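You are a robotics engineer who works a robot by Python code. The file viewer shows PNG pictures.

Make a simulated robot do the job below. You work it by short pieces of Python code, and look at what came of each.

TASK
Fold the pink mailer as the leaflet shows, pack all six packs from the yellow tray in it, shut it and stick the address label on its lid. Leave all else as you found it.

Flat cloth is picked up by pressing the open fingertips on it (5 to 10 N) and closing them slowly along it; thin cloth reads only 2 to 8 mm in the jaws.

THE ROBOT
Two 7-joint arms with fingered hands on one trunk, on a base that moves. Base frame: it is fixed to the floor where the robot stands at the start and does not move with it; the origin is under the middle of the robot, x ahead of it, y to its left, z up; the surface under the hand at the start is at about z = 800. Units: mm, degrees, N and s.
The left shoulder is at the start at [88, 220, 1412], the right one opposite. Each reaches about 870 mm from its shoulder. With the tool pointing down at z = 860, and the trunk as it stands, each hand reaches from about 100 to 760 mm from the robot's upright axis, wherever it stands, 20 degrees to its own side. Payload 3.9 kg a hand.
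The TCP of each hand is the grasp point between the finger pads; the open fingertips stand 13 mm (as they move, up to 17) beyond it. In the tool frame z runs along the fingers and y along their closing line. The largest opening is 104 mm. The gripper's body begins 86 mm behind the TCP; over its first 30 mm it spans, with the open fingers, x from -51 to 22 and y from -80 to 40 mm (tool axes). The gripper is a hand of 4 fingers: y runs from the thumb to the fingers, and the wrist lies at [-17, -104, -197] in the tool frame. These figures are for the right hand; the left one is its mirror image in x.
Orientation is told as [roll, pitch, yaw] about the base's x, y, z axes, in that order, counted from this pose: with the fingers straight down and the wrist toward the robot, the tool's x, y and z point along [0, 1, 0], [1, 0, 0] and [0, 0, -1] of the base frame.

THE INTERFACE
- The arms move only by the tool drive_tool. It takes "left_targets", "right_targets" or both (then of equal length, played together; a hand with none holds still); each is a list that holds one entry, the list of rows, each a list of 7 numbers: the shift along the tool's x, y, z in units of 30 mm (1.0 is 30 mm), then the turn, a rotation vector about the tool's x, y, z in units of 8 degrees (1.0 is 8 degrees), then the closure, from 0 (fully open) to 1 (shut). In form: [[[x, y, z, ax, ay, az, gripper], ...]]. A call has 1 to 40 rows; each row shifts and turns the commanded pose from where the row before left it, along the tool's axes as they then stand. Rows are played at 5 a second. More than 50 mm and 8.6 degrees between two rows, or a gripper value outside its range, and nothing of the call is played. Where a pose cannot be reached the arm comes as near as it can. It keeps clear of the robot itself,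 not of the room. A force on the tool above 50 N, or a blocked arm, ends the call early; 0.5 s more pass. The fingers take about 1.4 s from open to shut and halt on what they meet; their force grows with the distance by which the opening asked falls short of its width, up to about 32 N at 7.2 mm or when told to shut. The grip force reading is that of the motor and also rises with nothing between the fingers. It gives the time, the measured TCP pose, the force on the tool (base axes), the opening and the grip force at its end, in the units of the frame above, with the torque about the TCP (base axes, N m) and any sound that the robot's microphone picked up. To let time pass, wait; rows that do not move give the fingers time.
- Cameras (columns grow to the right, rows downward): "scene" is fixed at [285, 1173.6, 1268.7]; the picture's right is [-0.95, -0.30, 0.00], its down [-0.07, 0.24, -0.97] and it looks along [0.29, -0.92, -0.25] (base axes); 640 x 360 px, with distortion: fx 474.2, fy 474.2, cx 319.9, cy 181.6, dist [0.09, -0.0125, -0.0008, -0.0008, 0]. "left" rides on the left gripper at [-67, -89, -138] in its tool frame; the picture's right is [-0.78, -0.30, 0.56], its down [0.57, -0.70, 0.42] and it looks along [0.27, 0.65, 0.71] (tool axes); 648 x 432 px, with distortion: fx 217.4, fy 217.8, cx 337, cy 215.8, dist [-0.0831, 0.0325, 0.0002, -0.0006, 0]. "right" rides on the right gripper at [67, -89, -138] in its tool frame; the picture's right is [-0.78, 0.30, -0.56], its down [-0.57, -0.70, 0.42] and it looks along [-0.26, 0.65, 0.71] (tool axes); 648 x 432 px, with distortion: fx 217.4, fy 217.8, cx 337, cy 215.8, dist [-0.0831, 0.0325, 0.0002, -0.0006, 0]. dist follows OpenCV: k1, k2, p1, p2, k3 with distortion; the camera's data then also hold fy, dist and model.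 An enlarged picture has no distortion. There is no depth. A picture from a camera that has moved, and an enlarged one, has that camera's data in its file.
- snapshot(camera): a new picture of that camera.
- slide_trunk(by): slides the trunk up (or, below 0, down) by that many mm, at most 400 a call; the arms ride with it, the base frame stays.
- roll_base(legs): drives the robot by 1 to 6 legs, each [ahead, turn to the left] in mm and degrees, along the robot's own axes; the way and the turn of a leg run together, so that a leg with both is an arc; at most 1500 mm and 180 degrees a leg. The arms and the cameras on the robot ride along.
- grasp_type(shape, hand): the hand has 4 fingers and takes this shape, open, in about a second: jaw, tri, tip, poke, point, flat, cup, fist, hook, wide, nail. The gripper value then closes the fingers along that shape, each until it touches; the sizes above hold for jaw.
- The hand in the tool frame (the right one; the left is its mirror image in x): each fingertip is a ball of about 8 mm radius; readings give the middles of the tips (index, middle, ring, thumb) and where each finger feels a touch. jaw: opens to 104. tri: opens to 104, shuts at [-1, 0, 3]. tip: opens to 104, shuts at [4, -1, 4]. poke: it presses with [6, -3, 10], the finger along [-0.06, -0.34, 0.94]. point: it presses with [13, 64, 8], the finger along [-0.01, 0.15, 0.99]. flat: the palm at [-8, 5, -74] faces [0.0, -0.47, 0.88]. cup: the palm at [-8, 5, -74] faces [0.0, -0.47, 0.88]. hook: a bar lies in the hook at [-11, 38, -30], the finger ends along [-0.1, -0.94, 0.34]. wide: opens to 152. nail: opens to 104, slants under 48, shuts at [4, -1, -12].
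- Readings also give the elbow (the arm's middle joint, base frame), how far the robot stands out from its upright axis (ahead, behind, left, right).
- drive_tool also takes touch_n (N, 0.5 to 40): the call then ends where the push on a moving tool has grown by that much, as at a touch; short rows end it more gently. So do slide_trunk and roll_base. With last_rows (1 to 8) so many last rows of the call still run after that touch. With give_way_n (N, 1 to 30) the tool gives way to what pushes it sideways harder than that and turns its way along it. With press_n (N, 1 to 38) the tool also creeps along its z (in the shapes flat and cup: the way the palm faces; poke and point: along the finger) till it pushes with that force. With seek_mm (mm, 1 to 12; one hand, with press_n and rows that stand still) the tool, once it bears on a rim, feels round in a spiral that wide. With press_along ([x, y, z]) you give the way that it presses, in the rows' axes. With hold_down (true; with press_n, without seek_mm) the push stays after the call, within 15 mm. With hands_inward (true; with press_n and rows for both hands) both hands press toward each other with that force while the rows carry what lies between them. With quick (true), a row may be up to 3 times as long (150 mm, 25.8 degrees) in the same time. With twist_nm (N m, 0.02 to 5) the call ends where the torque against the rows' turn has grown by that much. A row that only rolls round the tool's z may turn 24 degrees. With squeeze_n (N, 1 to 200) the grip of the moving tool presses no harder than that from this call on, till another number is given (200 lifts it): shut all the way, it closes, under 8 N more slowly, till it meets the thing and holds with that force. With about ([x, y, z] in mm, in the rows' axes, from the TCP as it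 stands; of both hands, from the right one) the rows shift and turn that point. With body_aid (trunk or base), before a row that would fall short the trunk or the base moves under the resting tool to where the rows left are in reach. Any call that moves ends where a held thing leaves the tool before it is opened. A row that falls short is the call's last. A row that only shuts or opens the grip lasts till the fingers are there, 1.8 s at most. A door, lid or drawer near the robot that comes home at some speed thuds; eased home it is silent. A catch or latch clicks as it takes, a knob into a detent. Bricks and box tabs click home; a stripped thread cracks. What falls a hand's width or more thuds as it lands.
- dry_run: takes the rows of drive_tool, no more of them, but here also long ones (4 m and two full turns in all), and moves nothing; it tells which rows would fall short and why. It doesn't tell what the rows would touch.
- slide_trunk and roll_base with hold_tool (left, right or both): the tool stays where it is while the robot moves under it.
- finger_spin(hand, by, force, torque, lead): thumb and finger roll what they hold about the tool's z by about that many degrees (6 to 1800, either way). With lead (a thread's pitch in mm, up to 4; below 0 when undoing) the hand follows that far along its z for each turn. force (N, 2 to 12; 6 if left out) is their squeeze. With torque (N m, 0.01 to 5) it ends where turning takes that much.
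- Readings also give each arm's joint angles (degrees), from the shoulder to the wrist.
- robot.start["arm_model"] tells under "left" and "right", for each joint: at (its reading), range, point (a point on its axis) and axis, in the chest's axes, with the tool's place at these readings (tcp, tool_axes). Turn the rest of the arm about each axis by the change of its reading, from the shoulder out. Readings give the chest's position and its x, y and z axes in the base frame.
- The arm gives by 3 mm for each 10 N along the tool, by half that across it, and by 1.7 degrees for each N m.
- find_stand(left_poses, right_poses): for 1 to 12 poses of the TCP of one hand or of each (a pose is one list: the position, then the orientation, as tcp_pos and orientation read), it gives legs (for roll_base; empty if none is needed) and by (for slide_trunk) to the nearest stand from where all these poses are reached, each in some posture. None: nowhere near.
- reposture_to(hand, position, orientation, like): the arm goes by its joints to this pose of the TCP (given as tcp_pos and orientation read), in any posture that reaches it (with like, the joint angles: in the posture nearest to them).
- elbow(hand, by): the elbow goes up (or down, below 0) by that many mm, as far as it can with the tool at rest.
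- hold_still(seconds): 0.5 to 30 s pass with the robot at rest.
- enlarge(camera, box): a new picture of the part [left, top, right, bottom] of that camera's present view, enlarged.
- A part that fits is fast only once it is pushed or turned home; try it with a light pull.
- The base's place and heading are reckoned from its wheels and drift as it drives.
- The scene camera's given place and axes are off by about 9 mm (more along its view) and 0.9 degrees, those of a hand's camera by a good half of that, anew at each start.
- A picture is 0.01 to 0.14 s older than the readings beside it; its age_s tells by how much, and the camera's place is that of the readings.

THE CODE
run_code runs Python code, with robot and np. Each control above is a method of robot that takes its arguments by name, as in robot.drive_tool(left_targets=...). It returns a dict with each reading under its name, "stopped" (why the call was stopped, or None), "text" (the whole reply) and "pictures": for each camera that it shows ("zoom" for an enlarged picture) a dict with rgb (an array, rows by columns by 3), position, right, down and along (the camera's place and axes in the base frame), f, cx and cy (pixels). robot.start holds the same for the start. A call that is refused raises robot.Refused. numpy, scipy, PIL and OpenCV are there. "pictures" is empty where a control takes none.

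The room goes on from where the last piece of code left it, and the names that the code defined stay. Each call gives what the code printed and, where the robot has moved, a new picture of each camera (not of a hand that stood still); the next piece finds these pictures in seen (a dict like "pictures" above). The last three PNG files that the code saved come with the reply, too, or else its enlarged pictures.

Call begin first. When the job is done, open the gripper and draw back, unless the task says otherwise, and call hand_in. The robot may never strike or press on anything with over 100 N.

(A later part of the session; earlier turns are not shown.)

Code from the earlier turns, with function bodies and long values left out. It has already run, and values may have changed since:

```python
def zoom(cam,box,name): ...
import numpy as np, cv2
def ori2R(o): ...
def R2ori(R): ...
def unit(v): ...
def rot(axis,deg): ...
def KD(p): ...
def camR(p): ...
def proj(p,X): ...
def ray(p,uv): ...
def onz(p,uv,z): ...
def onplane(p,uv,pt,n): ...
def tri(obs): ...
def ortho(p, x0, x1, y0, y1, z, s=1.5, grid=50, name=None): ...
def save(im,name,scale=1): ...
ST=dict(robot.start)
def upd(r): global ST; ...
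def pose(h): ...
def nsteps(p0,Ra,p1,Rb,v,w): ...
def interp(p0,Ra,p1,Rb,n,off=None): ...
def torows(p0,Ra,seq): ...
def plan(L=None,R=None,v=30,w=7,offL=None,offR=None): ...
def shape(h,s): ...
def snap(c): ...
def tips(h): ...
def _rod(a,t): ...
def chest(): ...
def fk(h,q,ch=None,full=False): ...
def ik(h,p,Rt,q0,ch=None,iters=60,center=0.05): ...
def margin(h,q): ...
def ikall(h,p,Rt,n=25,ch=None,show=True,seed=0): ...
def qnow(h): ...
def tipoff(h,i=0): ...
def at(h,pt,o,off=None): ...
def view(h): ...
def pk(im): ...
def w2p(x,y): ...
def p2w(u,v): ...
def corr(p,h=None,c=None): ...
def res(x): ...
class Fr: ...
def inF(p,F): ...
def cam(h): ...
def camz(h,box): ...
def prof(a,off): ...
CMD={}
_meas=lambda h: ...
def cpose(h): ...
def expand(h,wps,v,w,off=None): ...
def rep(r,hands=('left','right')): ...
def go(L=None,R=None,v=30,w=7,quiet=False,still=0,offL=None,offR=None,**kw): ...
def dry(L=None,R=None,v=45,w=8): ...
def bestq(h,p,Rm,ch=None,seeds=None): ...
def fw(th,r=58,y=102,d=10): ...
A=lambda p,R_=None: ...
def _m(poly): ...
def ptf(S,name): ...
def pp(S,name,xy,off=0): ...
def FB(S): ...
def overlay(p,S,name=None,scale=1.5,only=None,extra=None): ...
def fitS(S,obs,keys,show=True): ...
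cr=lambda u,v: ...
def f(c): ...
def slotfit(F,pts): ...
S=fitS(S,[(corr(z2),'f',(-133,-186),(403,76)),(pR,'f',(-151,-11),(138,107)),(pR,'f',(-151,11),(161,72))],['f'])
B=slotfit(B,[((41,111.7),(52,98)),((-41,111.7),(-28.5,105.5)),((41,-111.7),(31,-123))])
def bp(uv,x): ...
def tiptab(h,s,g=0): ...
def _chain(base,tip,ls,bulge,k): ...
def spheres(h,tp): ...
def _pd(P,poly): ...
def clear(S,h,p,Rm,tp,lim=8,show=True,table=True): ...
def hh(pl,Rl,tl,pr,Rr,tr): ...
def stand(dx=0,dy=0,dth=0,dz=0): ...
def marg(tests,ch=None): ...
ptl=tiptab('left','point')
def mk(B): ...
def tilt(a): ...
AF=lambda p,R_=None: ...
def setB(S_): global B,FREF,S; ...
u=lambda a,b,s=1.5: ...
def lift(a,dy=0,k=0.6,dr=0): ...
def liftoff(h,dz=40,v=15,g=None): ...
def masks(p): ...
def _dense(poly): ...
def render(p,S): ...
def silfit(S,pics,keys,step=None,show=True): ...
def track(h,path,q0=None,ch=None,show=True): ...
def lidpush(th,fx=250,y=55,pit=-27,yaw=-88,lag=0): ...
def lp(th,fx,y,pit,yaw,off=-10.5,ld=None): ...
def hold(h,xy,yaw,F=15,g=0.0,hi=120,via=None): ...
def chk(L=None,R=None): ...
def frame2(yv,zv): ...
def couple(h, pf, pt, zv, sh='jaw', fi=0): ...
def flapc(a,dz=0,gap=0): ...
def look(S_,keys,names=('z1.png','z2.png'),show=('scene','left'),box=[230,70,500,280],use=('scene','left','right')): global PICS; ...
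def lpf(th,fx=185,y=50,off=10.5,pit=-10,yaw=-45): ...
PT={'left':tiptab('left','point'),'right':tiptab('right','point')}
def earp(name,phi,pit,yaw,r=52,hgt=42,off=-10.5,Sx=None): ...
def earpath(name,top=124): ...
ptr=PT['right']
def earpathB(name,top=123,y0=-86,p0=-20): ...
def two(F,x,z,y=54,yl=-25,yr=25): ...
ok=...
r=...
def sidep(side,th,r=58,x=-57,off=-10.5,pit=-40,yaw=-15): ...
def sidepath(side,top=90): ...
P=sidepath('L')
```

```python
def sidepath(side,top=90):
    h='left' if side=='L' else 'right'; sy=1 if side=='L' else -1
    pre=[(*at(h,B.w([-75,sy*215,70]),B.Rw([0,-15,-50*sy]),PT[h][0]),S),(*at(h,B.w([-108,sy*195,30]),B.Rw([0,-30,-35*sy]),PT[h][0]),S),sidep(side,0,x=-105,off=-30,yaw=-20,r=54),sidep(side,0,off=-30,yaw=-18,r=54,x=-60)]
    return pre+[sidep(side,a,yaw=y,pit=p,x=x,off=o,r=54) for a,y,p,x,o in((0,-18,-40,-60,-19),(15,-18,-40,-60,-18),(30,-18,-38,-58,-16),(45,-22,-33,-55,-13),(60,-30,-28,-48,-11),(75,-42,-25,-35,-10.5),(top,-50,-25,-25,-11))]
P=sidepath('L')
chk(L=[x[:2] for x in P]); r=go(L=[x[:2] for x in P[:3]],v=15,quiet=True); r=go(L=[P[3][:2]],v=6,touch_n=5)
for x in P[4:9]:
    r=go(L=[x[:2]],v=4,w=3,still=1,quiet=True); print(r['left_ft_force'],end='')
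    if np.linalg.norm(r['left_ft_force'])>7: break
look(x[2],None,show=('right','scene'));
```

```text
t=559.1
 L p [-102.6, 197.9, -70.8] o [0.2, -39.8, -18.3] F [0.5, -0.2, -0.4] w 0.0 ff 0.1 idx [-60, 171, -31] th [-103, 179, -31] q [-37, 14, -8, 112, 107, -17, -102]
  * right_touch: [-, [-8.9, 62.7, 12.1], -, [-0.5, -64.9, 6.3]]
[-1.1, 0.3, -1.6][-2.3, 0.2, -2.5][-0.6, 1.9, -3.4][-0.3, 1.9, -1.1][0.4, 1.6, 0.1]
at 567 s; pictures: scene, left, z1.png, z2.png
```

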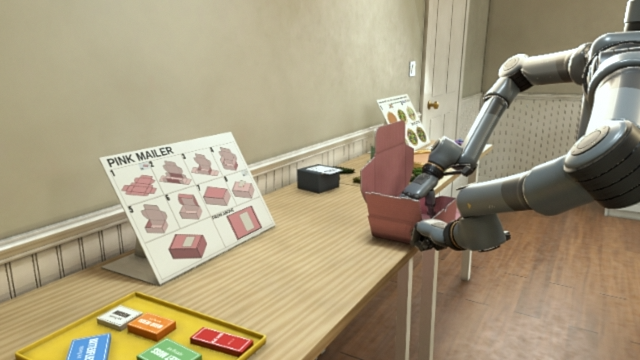

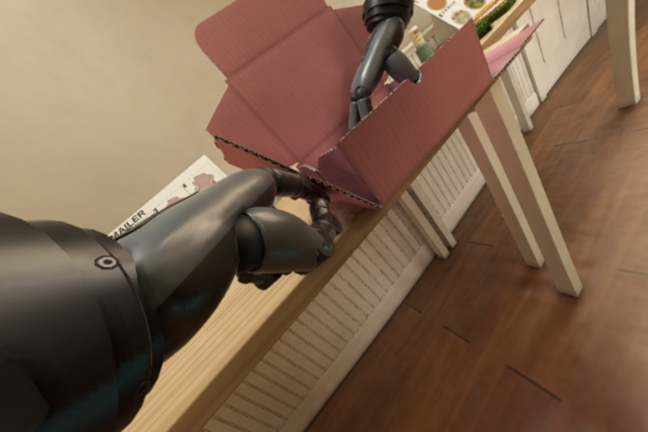

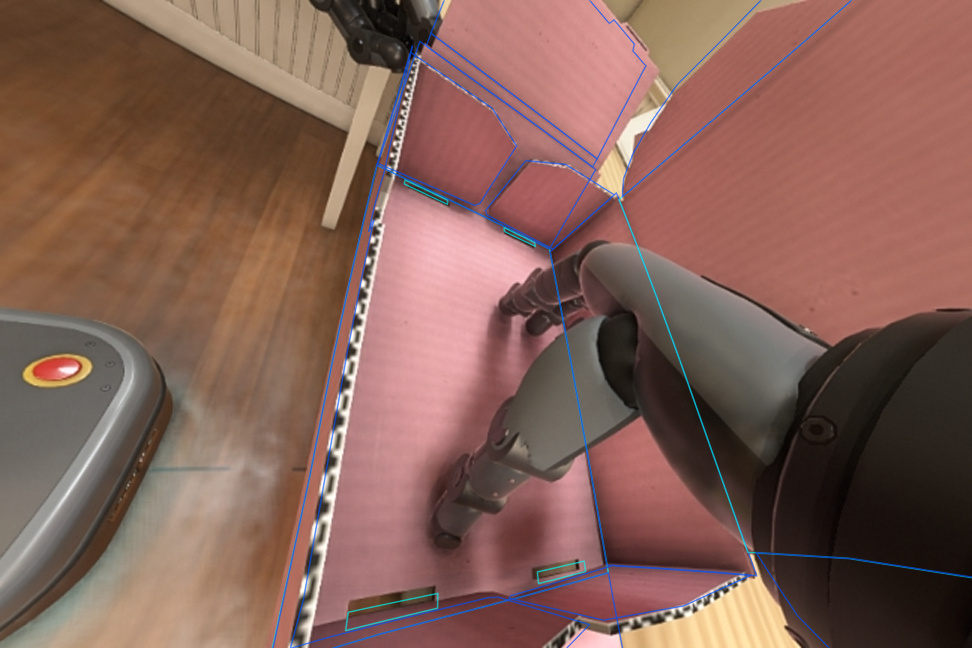

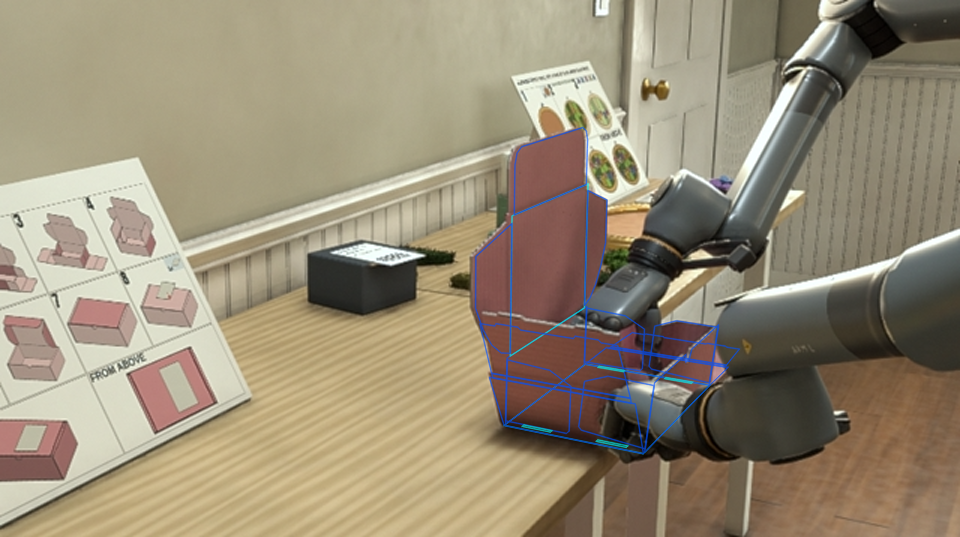

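```python
for x in P[9:]:
    r=go(L=[x[:2]],v=3,w=3,still=2)
look(x[2],None,show=('right','scene'));
```

```text
t=569.1
 L p [-68.6, 188.4, 21.2] o [0.0, -25.3, -41.9] F [-0.8, 1.7, -2.0] w 0.0 ff 0.0 idx [-35, 141, 48] th [-69, 165, 58] q [18, 82, -59, 125, 150, 9, -88]
  * left_touch: [[-17.9, 68.5, 5.1], -, -, -]
  * right_touch: [-, [-8.5, 62.7, 11.8], -, [-1.0, -64.6, 4.7]]
t=571.3
 L p [-52.3, 181.3, 27.1] o [-0.1, -25.3, -49.8] F [-1.4, 7.3, 0.6] w 96.0 ff 0.1 idx [-26, 130, 52] th [-56, 158, 64] q [27, 82, -64, 122, 141, 1, -79]
  * left_touch: [[-16.9, 66.9, 7.7], -, -, -]
  * right_touch: [-, [-8.2, 63.3, 11.7], -, [0.0, -65.1, 6.9]]
at 571 s; pictures: scene, left, z1.png, z2.png
```

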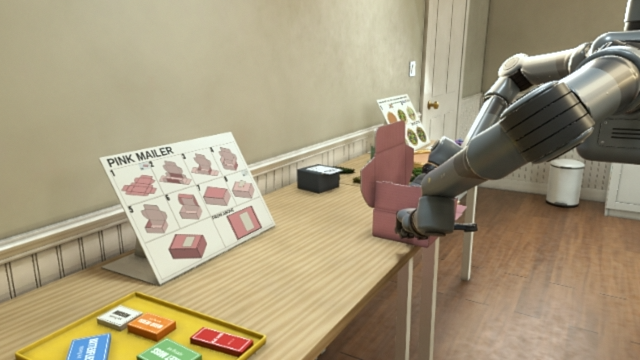

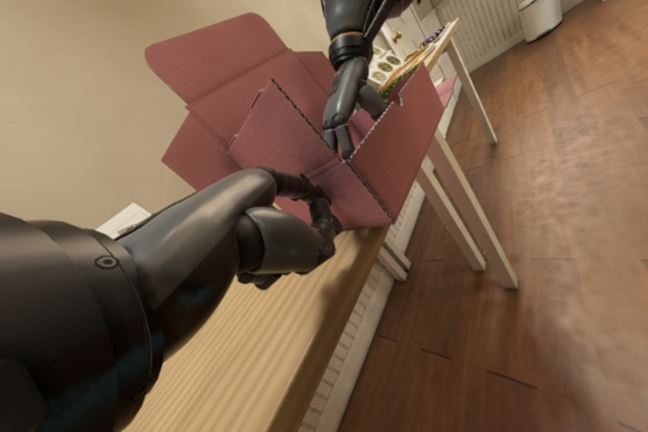

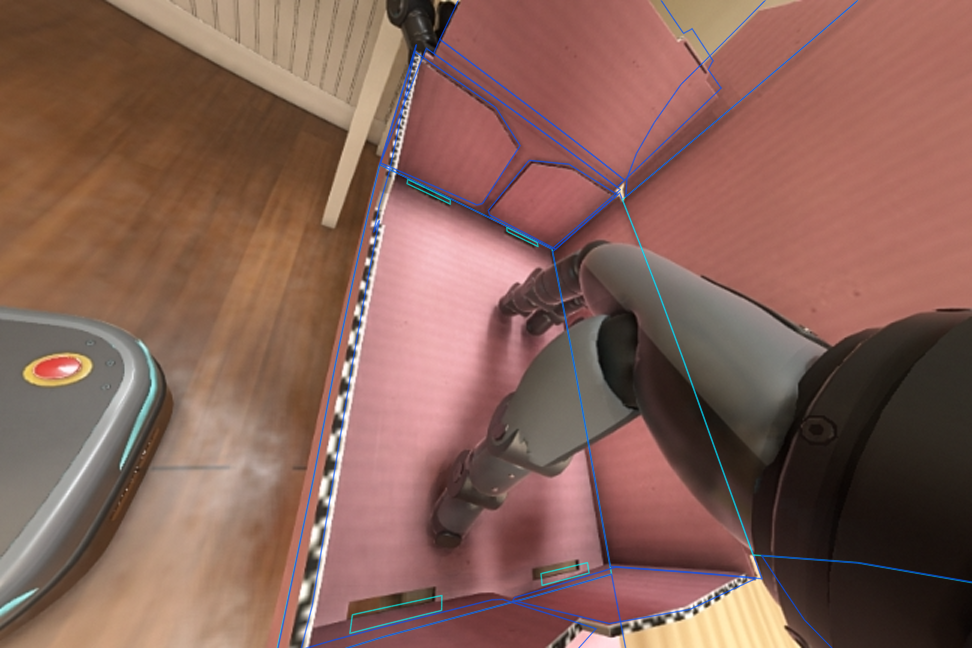

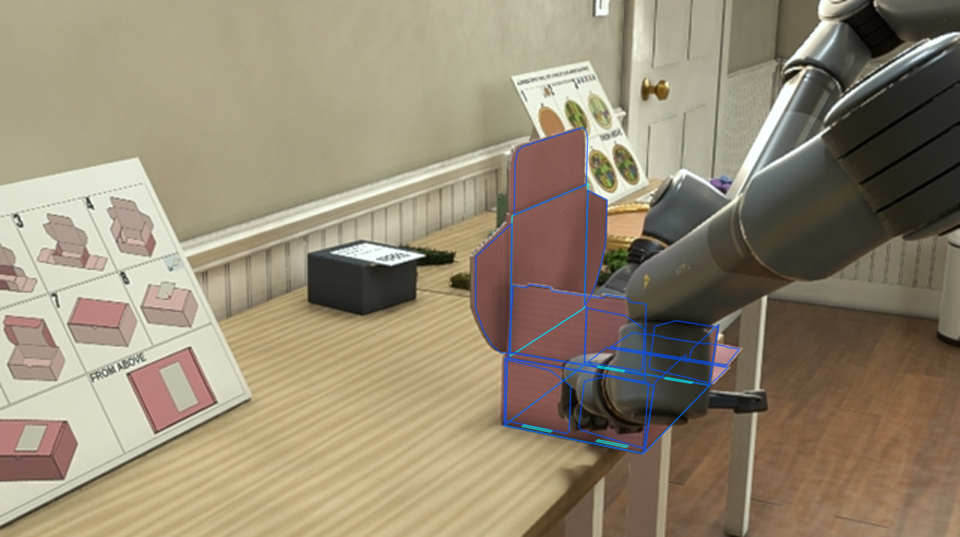

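```python
r=go(L=[sidep('L',a,yaw=-45,pit=-25,x=-30,r=54,off=o)[:2] for a,o in((70,-11),(50,-14))]+[at('left',B.w([-60,260,60]),B.Rw([0,-15,-45]),ptl[0])],v=7,still=2)
S2=look(dict(S,sL=58),['x','y','yaw','sL','b'],use=('left','right','scene'),show=('left',))
qs=ikall('left',B.w([4,27,130]),B.Rw([0,0,-66]),n=12)
track('left',[(B.w([-60,300,190]),B.Rw([0,0,-50])),(B.w([-10,60,190]),B.Rw([0,0,-62])),(B.w([4,27,14]),B.Rw([0,0,-66]))]);
```

```text
t=576.5
 L p [-93.1, 311.1, 41.7] o [0.3, -14.9, -45.3] F [1.0, 1.0, 0.0] w 96.0 ff 0.0 idx [-59, 259, 57] th [-91, 283, 75] q [-4, 97, -34, 124, 138, -8, -71]
  * right_touch: [-, [-7.6, 62.4, 11.5], -, [-0.9, -65.0, 6.0]]
{'x': 412.4, 'y': -115.2, 'yaw': -13.8, 'sL': 57.9, 'b': 89.1}
    [ 35  41 -46 117  57 -67  -2] margin 27 elbow [ 262.  325. 1061.]
    [ 104   51 -129  104  -26    9  125] margin 18 elbow [ 333.  273. 1341.]
    [ 127   29 -142   99 -134  -14 -100] margin 5 elbow [ 298.  147. 1421.]
  q [ 25 112 -38 135 112 -31 -23] marg 8 err 0 0 elbow [-412.  508.  535.]
  q [ 45  58 -50 128  67 -61   9] marg 16 err 0 0 elbow [-244.  447.  342.]
  q [ 38  43 -64 106  54 -47  -2] marg 37 err 0 0 elbow [-245.  396.  268.]
at 577 s; pictures: scene, left, z1.png
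```

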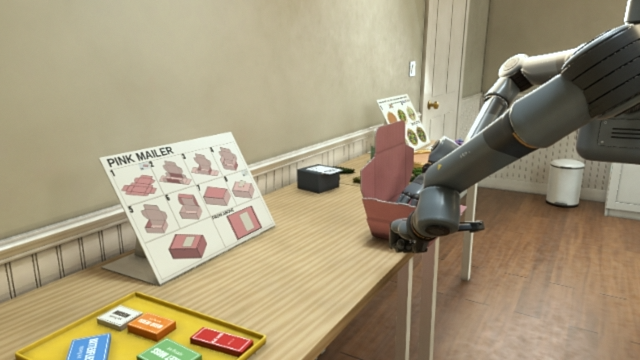

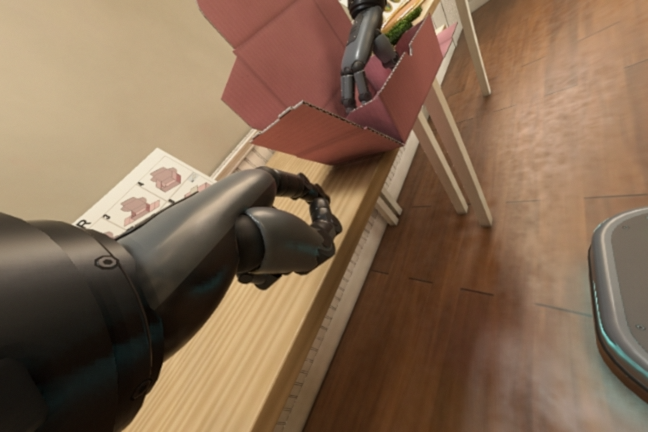

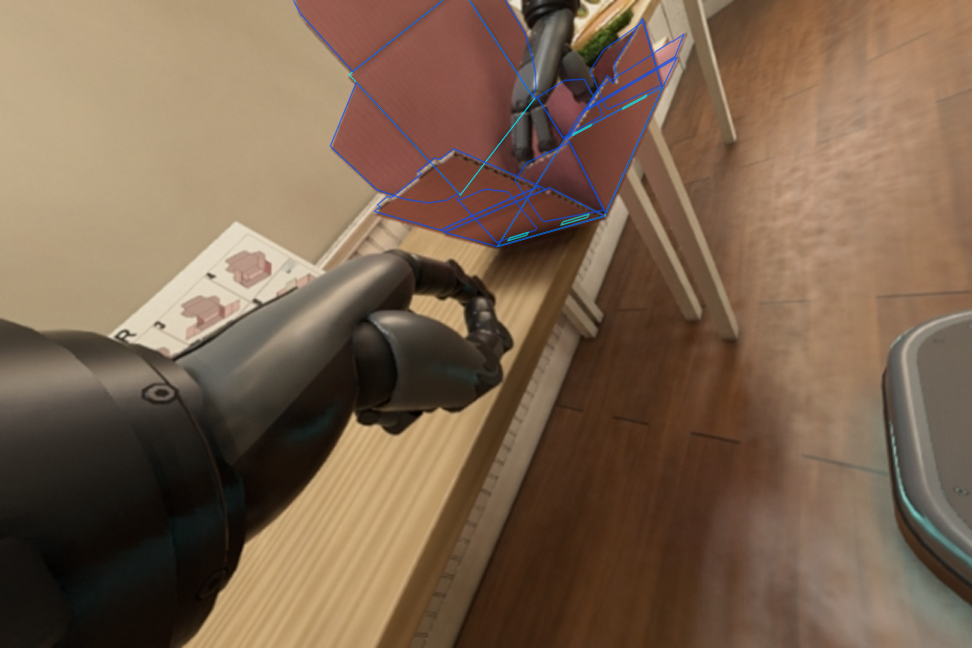

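```python
setB(S2)
liftoff('right',115)
r=go(R=[(B.w([-30,-220,135]),B.Rw([0,0,55]))],L=[(B.w([-50,300,185]),B.Rw([0,0,-55]))],v=22,quiet=True); shape('right','point'); shape('left','jaw')
g=0.15; jl=tiptab('left','jaw',g); Rm=B.Rw([0,0,-60])
def nudge(b,off=10): return (*at('left',B.w(pp(dict(S,b=b),'lid',(225,0),off)),Rm,jl[2]),g)
path=[(B.w([-20,150,185]),Rm,g),nudge(90,30),nudge(86),nudge(90,25)]
for x in path: clear(dict(S,b=86),'left',x[0],x[1],jl,lim=6)
chk(L=path); r=go(L=path[:2],v=22,quiet=True); r=go(L=path[2:3],v=4,still=2); r=go(L=path[3:],v=8,quiet=True)
clear(S,'left',B.w([3,33,15]),B.Rw([0,0,-66]),jl,lim=12)
hold('left',(3,33),-66,F=20,g=g,hi=140)
setB(look(dict(S,b=86),['x','y','yaw','b'],use=('left','right'),show=('right',)))
```

```text
{}
    {}
    {'lid': (-1, 'ring2')}
    {}
t=590.7
 L p [22.0, 28.6, 149.5] o [-0.3, 0.2, -60.0] F [-0.3, 0.1, -0.5] w 88.2 ff 0.0 idx [37, -22, 146] th [-5, 74, 147] q [50, 50, -59, 118, 61, -57, 12]
    {'base': (0, 'midT'), 'b': (9, 'ring2'), 'TABLE': (2, 'midT')}
t=597.1
 L p [4.2, 31.1, 14.2] o [0.4, -1.2, -65.9] F [-2.1, 1.2, 21.7] w 87.0 ff 0.1 idx [14, -20, 12] th [-17, 81, 10] q [40, 45, -67, 106, 55, -42, -1]
  * left_touch: [-, [10.2, 51.9, 11.8], -, [-3.0, -60.4, 10.1]]
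{'x': 409.7, 'y': -112.6, 'yaw': -14.1, 'b': 84.8}
at 597 s; pictures: scene, right, left, z1.png
```

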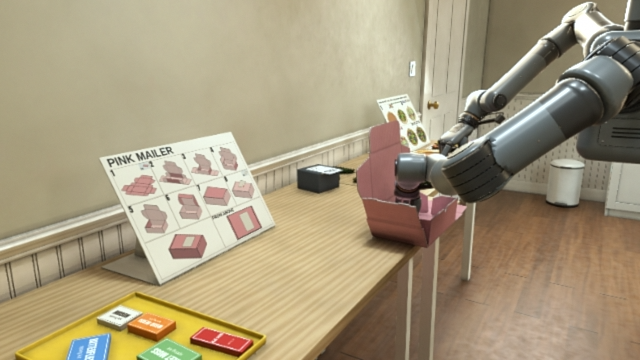

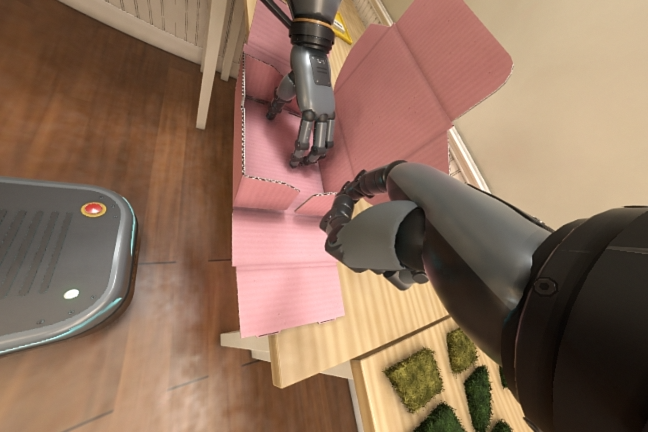

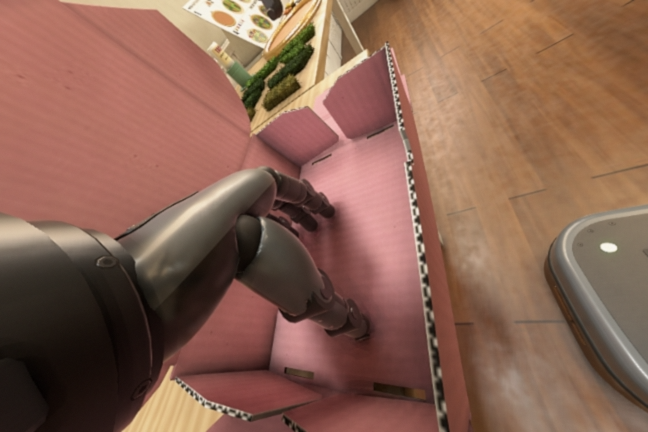

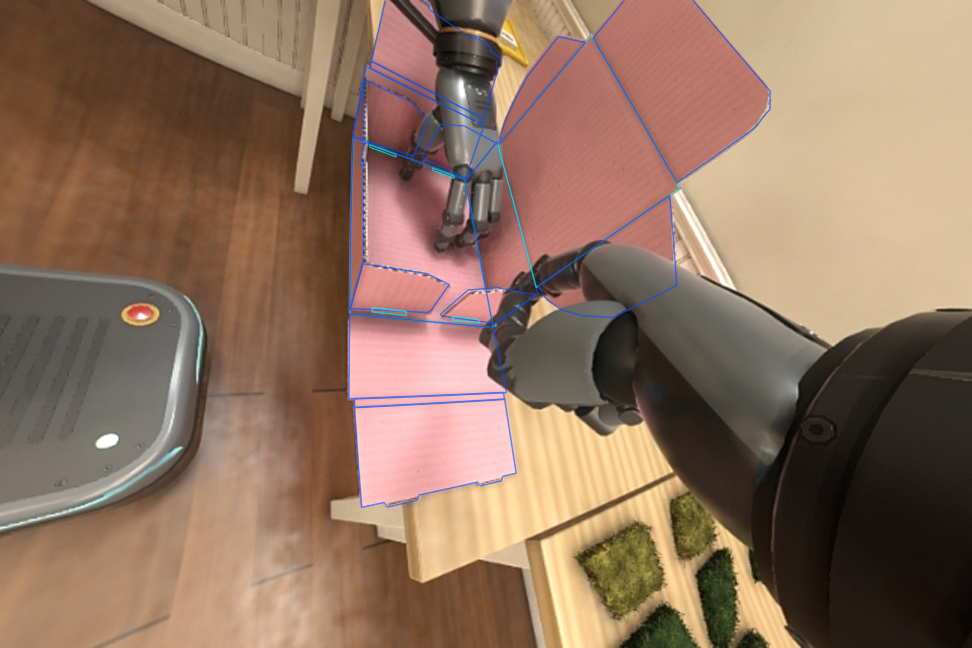

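```python
P=sidepath('R',top=89); print(qnow('right')); track('right',P[::2])
chk(R=[x[:2] for x in P]); r=go(R=[x[:2] for x in P[:3]],v=15); 
assert not r['stopped'] and 'out of reach' not in r['text']
r=go(R=[P[3][:2]],v=6,touch_n=5)
for x in P[4:]:
    r=go(R=[x[:2]],v=4,w=3,still=1,quiet=True); print(r['right_ft_force'],end='')
    if np.linalg.norm(r['right_ft_force'])>7: break
rep(r);look(x[2],None,show=('left',));
```

```text
[ 114.3   93.8 -143.1  131.8   95.4  -13.9  -12.6]
  q [ -8 103 -31 125 164 -11 -96] marg 0 err 4 2 elbow [-391. -501.  480.]
  q [ -47    7    1  114  111  -30 -108] marg 19 err 0 0 elbow [-618. -239.  217.]
  q [-41  10  -2 115 104 -22 -99] marg 24 err 0 0 elbow [-597. -254.  202.]
  q [-43  25 -12 124  81  -5 -68] marg 20 err 0 0 elbow [-601. -318.  226.]
  q [-39  18  -7 130  52 -33 -44] marg 13 err 0 0 elbow [-586. -292.  204.]
  q [-23  35  -6 124  72 -44 -49] marg 20 err 0 0 elbow [-500. -377.  205.]
t=602.7
 R p [-146.4, -201.5, -71.3] o [0.2, -40.3, 20.0] F [0.4, 0.3, 0.1] w 0.0 ff 0.0 idx [-105, -172, -30] th [-148, -182, -32] q [-44, 22, -20, 102, -5, 23, 10]
  * left_touch: [-, [9.8, 53.6, 12.2], -, [-2.3, -60.9, 10.6]]
t=605.7
 R p [-100.0, -199.9, -70.0] o [-0.3, -40.5, 18.3] F [-0.0, -0.2, 0.8] w 0.0 ff 0.1 idx [-58, -172, -29] th [-101, -180, -31] q [-38, 19, -20, 100, -4, 18, 9]
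  * left_touch: [-, [10.3, 54.4, 12.3], -, [-2.7, -59.8, 10.9]]
[-1.2, 0.4, -1.2][-0.2, -0.5, -1.0][-1.1, -0.3, -1.5][-1.6, -1.0, -2.8][-1.5, -1.7, 0.2][-0.4, -1.6, -1.3][0.4, -2.5, -0.8]t=616.3
 L p [9.2, 28.3, 14.9] o [0.3, -1.3, -65.8] F [-0.8, 0.5, 19.4] w 88.2 ff 0.1 idx [19, -23, 12] th [-12, 75, 11] q [40, 45, -67, 106, 54, -42, -1]
 R p [-51.8, -183.2, 26.8] o [-0.6, -25.5, 50.5] F [1.0, -2.3, -0.8] w 96.0 ff 0.0 idx [-26, -131, 54] th [-57, -159, 63] q [-7, 74, -44, 117, 12, 7, 31]
  * left_touch: [-, [8.6, 53.1, 13.3], -, [-2.7, -59.6, 9.9]]
  * right_touch: [[19.1, 69.3, 6.9], -, -, -]
at 616 s; pictures: scene, right, z1.png
```

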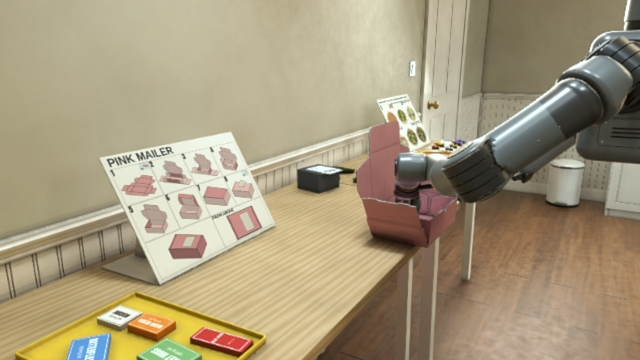

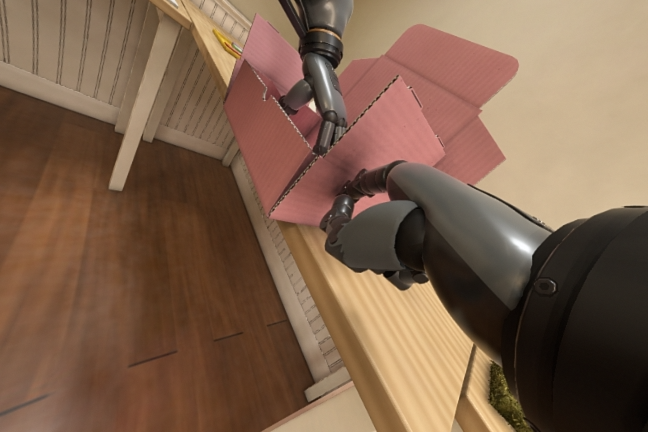

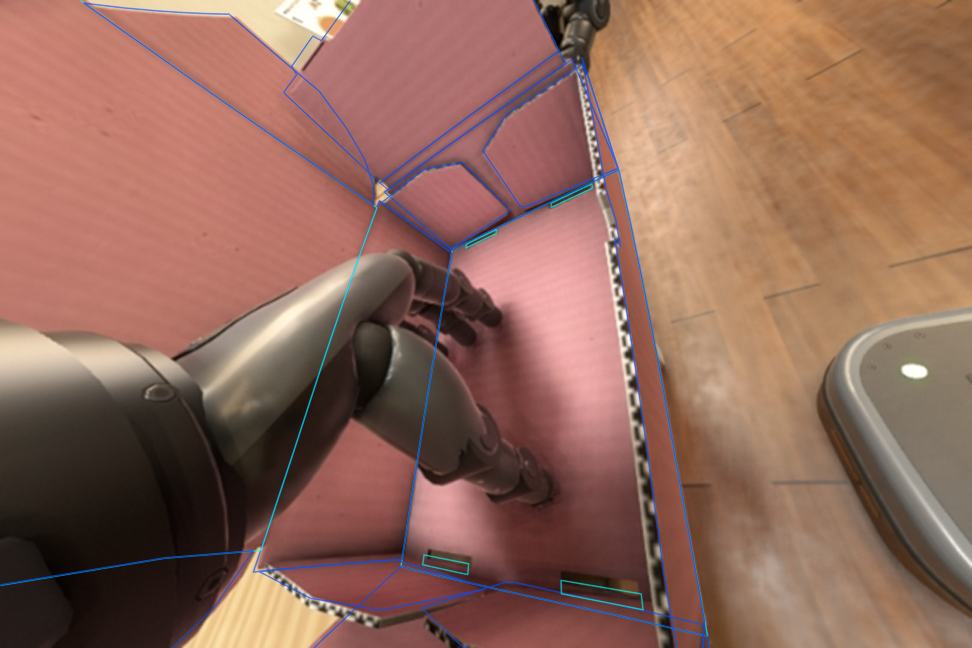

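```python
r=go(R=[sidep('R',a,yaw=-50,pit=-25,x=-30,r=54,off=o)[:2] for a,o in((70,-11),(50,-14))]+[at('right',B.w([-30,-275,90]),B.Rw([0,-20,65]),ptr[0])],v=8,still=2)
shape('right','jaw')
setB(look(dict(S,sR=58),['x','y','yaw','sR'],use=('left','right'),show=('right',)))
def rollp(side,fy,fz,d,pit,psi=None,s=90,x=0,yaw=88):
    h='left' if side=='L' else 'right'; sy=1 if side=='L' else -1
    g=float(np.clip((120-d)/103,0,1)); tp=tiptab(h,'jaw',g); Rm=B.Rw([0,pit,-yaw*sy])
    S2=dict(S); S2['s'+side]=s
    if psi is not None: S2['br'+side]=psi/2; S2['in'+side]=psi/2
    return (*at(h,B.w([x,sy*fy,fz]),Rm,tp[1]),g,S2)
def rollpath(side):
    return [rollp(side,225,108,80,-35,0,58),rollp(side,201,112,80,-35,0,58),rollp(side,165,127,80,-35,0,75),rollp(side,128,132,80,-33,0),
      rollp(side,98,130,78,-28,30),rollp(side,75,115,76,-26,60),rollp(side,62,91,74,-22,90),rollp(side,63,63,69,-10,120),rollp(side,77,41,54,-2,150),rollp(side,92,33,39,0,168),rollp(side,101,32,29,0,180)]
P=rollpath('R')
for p,Rm,g,S2 in P:
    tp=tiptab('right','jaw',g); print(np.round(B.l(p+Rm@tp[3])),hh(*pose('left'),ST['left_fingertips'],p,Rm,tp)[0],end='');clear(S2,'right',p,Rm,tp,lim=4)
dry(R=[x[:2] for x in P]);track('right',P[::2]);
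```

```text
t=621.5
 R p [-43.2, -337.1, 65.9] o [-0.3, -20.3, 65.1] F [-0.4, -0.0, 0.1] w 96.0 ff 0.1 idx [-30, -278, 88] th [-53, -312, 101] q [12, 94, -61, 95, 0, 45, 51]
  * left_touch: [-, [9.7, 53.7, 13.0], -, [-3.3, -58.5, 10.3]]
  !! right off by 3.5 mm 0.4 deg [ 0.3 -3.1 -1.7]
{'x': 410.4, 'y': -113.8, 'yaw': -13.8, 'sR': 49.5}
[ -13. -291.   64.] 189    {}
[ -13. -267.   68.] 167    {'inR': (-9, 'mid2')}
[ -13. -231.   83.] 140    {'inR': (-3, 'mid2')}
[ -13. -196.   90.] 110    {'inR': (-2, 'mid2')}
[ -13. -167.   95.] 83    {'inR': (-2, 'midT')}
[ -13. -144.   84.] 56    {'inR': (-1, 'midT')}
[ -13. -131.   65.] 34    {'sR': (3, 'thT'), 'inR': (0, 'midT')}
[ -13. -131.   53.] 21    {'sR': (3, 'thT'), 'inR': (-1, 'midT')}
[ -13. -131.   41.] 21    {'sR': (3, 'thT'), 'inR': (1, 'midT')}
[ -12. -131.   34.] 27    {'sR': (3, 'thT'), 'inR': (-1, 'midT')}
[ -12. -130.   33.] 34    {'eFR': (2, 'idxT'), 'eBR': (3, 'ringT'), 'sR': (2, 'thT'), 'inR': (-1, 'ringT')}
every row is in reach
  q [ 28  74 -65  74 -12  73  54] marg 42 err 0 0 elbow [-306. -472.  357.]
  q [ 29  75 -64  85 -14  63  59] marg 51 err 0 0 elbow [-304. -472.  361.]
  q [ 35  74 -66  94 -23  50  70] marg 50 err 0 0 elbow [-287. -467.  368.]
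  q [ 39  68 -71  93 -31  43  77] marg 51 err 0 0 elbow [-263. -450.  355.]
  q [ 55  66 -86  92 -53  38 101] marg 52 err 0 0 elbow [-221. -430.  387.]
  q [ 55  66 -86  91 -55  39 102] marg 52 err 0 0 elbow [-222. -430.  386.]
at 625 s; pictures: scene, right, z1.png
```

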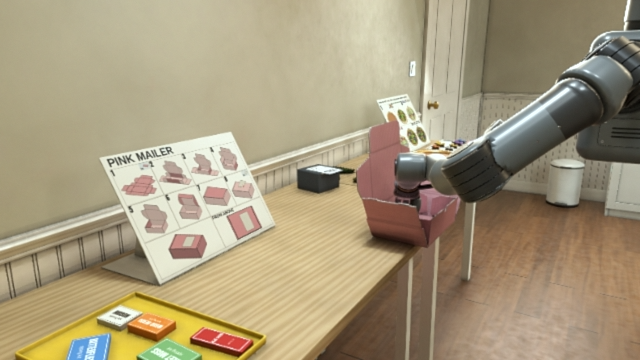

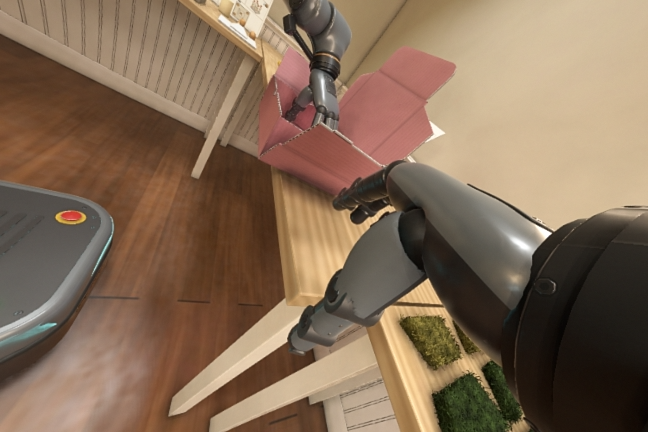

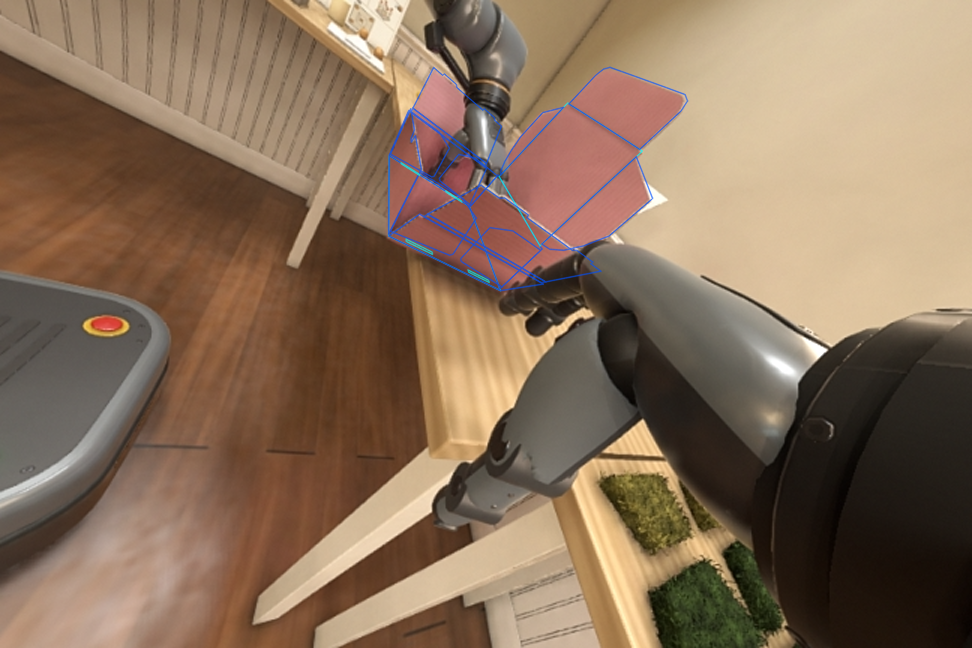

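```python
def rollpath(side,s0):
    t=np.radians(s0); c=lambda off:(117.5+128*np.cos(t)+off*np.sin(t),1.5+128*np.sin(t)-off*np.cos(t))
    return [rollp(side,c(20)[0]+22,c(20)[1],80,-35,0,s0),rollp(side,*c(19),80,-35,0,s0),rollp(side,175,119,80,-35,0,70),rollp(side,130,131,80,-33,0),
      rollp(side,98,130,78,-28,30),rollp(side,75,115,76,-26,60),rollp(side,62,91,73,-22,90),rollp(side,63,63,68,-10,120),rollp(side,77,41,53,-2,150),rollp(side,92,33,38,0,168),rollp(side,101,32,28,0,180)]
P=rollpath('R',49.5)
chk(R=[x[:2] for x in P]); r=go(R=[P[0][:3]],v=12,still=3)
for x in P[1:6]:
    r=go(R=[x[:3]],v=5,w=3,still=2,quiet=True); print(r['right_ft_force'],end='')
    if np.linalg.norm(r['right_ft_force'])>8: break
rep(r);look(x[3],None,show=('left','right'));
```

```text
t=628.9
 R p [-11.6, -273.6, 65.4] o [-0.7, -35.1, 88.9] F [-0.5, 0.1, -1.0] w 64.3 ff 0.1 idx [-21, -238, 85] th [-12, -305, 40] q [29, 71, -68, 67, -12, 76, 50]
  * left_touch: [-, [9.9, 52.4, 13.7], -, [-3.1, -59.8, 10.4]]
[0.9, -0.1, 0.6][0.7, -0.5, 1.1][1.0, -1.0, -0.3][0.1, -3.2, -0.2][-0.6, -1.2, 1.2]t=639.9
 L p [8.6, 28.9, 14.7] o [0.4, -1.1, -66.1] F [0.8, 1.0, 19.5] w 87.5 ff 0.1 idx [18, -23, 12] th [-13, 78, 11] q [40, 45, -67, 106, 55, -42, -1]
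 R p [-14.7, -111.7, 101.0] o [-0.7, -26.4, 88.5] F [-0.3, -1.3, 1.2] w 60.1 ff 0.0 idx [-24, -76, 114] th [-15, -145, 80] q [37, 72, -69, 94, -25, 46, 70]
  * left_touch: [-, [9.1, 53.1, 13.1], -, [-3.1, -59.1, 10.1]]
  * right_touch: [[15.3, 41.2, 11.8], -, -, -]
at 640 s; pictures: scene, right, z1.png, z2.png
```

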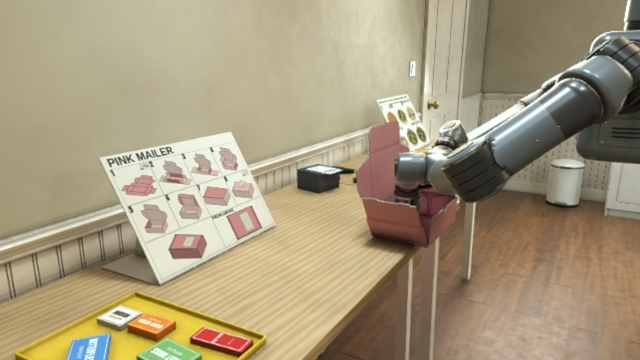

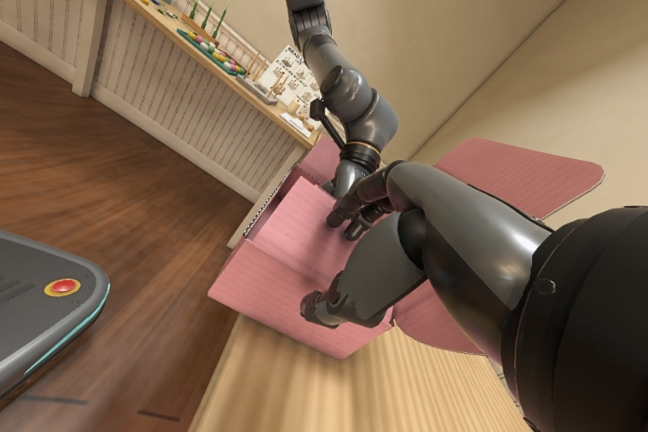

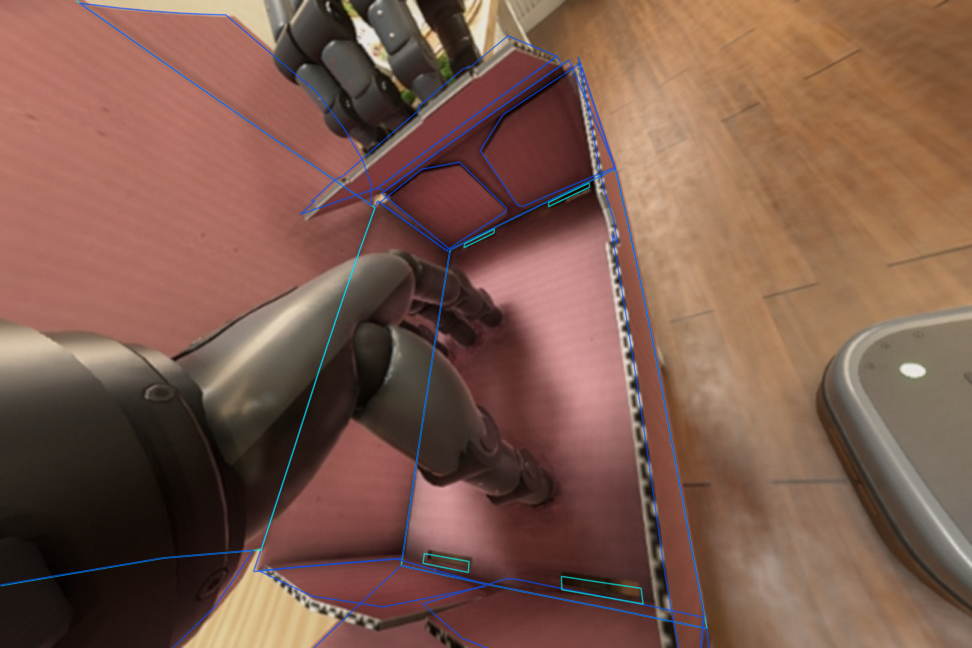

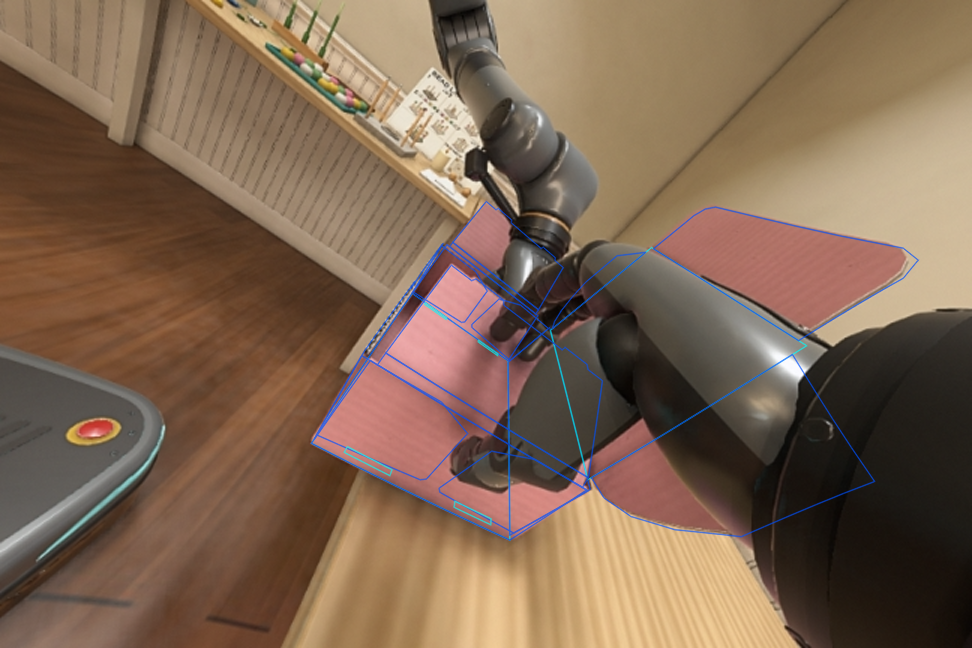

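```python
def sub(a,b,n):
    return [(p,Rm,a[2]+(b[2]-a[2])*(i+1)/n) for i,(p,Rm) in enumerate(interp(a[0],a[1],b[0],b[1],n))]
def rollgo(K,P,i0,i1,lim=9):
    h='left' if K=='L' else 'right'
    for i in range(i0,i1):
        r=go(**{K:sub(P[i-1],P[i],6)},v=6,w=3,still=2,quiet=True); print(i,r[h+'_ft_force'],r[h+'_width'],r[h+'_finger_force'],[l for l in r['text'].split('\n') if 'sound' in l or 'click' in l or l.startswith(h+'_touch')])
        if np.linalg.norm(r[h+'_ft_force'])>lim or r['stopped']: break
    return r,i
r,i=rollgo('R',P,6,9)
look(P[i][3],None,show=('left','right'));
```

```text
6 [-0.6, -0.8, 1.6] 56.9 0.0 ['right_touch: [-, [-7.2, 35.0, 13.2], -, -]']
7 [0.6, 0.1, 2.3] 52.0 0.1 ['right_touch: [-, [-12.5, 33.0, 12.7], -, -]']
8 [-0.6, 0.9, 2.1] 31.1 1.7 ['right_touch: [[8.9, 18.3, 6.3], [-11.4, 17.6, 7.2], -, [0.5, -14.7, 3.7]]']
at 646 s; pictures: scene, right, z1.png, z2.png
```

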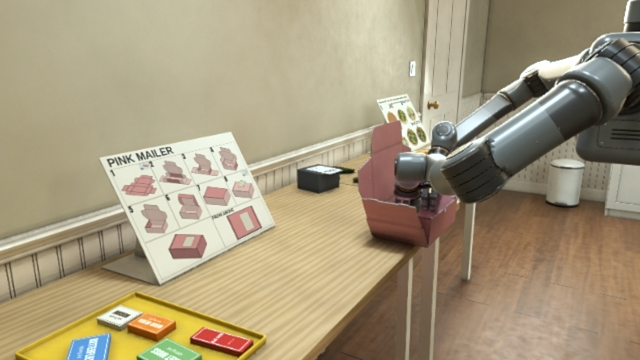

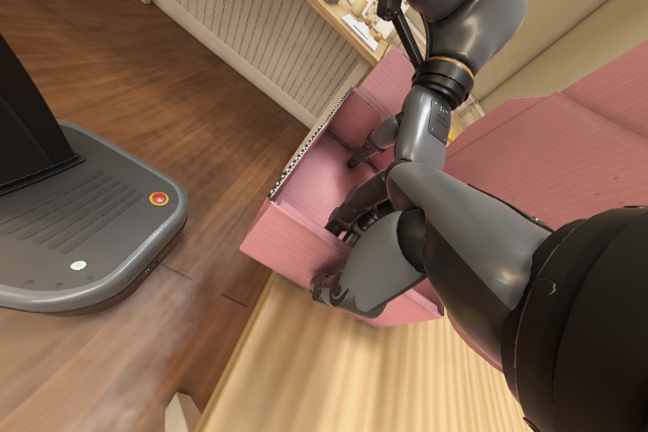

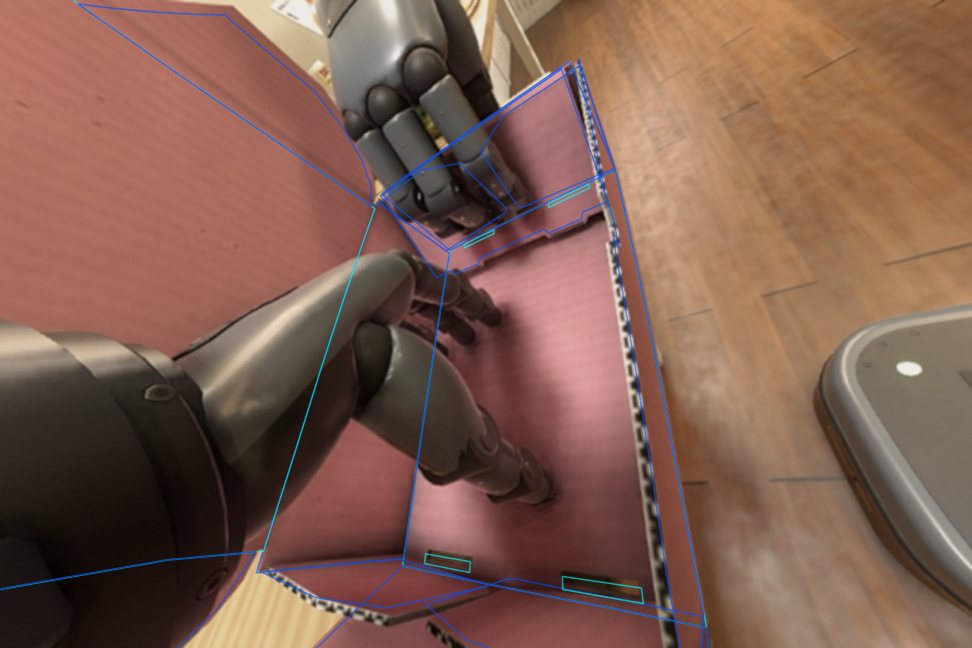

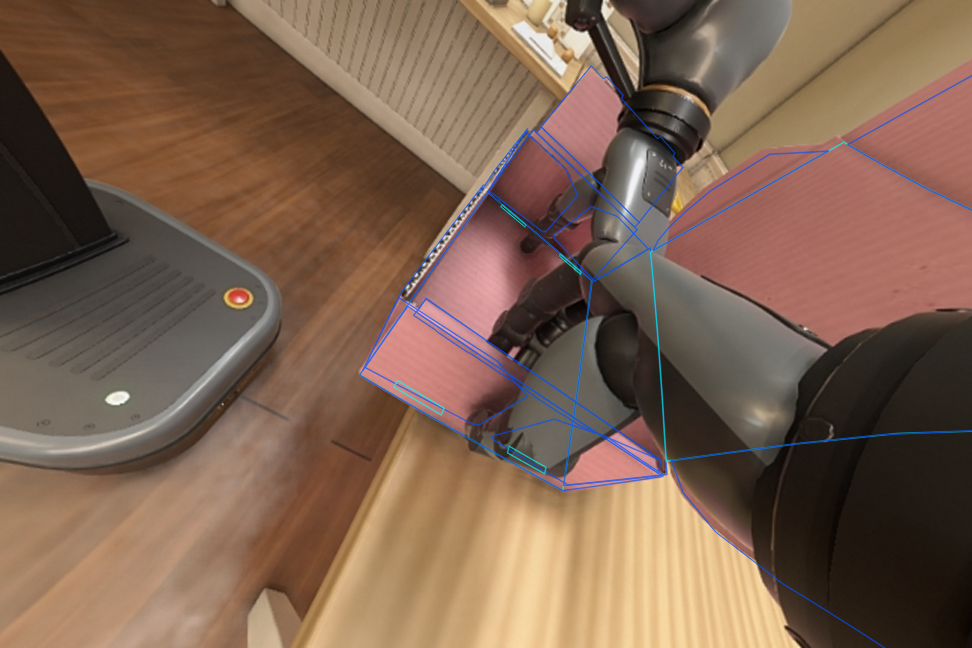

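```python
r,i=rollgo('R',P,9,11); print(r['text'][-400:])
r=go(R=[(None,None,1.0)],still=5,squeeze_n=20)
zl=camz('left',[230,20,430,200]); overlay(zl,P[-1][3],'z1.png',only=['base','inR']); save(zl,'z2.png',1.5)
```

```text
9 [1.5, 3.8, 4.1] 23.3 15.6 ['right_touch: [[8.1, 14.8, 5.0], [-10.7, 14.8, 4.8], [-30.4, 13.6, 1.5], [-1.1, -9.3, 2.3]]']
10 [1.1, 8.1, 4.6] 21.1 31.7 ['right_touch: [[8.0, 15.1, 4.9], [-11.3, 15.2, 4.9], [-30.7, 14.8, 1.3], [0.1, -8.3, 1.0]]']
9.7, 67.1, -92.1, 92.3, -49.5, 36.2, 97.7]
right_elbow: [99.0, -478.9, 1199.0]
right joints allow a turn about the tool's z of: [30.0, -360.0]
trunk travel left (down, up): [-686.0, 254.0]
robot x, y, heading: [-67.4, 12.5, -12.1]
stands out: [568.0, 242.0, 455.0, 519.0]
chest position: [-69.0, 14.6, 1229.7]
chest axes: [[0.9771, -0.2128, 0.0025], [0.2128, 0.9771, -0.0011], [-0.0022, 0.0016, 1.0]]
t=651.9
 R p [-10.7, -112.5, 38.8] o [-0.7, -0.6, 88.6] F [-0.3, 8.3, 4.9] w 22.5 ff 19.6 idx [-19, -93, 36] th [-12, -127, 38] q [60, 67, -92, 92, -50, 36, 98]
  * left_touch: [-, [10.0, 54.1, 13.1], -, [-3.9, -60.6, 10.3]]
  * right_touch: [[8.1, 15.0, 4.9], [-10.8, 15.4, 5.0], [-31.3, 13.7, 0.6], [0.3, -8.3, 1.2]]
  !! right off by 3.4 mm 1.1 deg [0.8 1.7 2.8]
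at 652 s; pictures: scene, right, z1.png, z2.png
```

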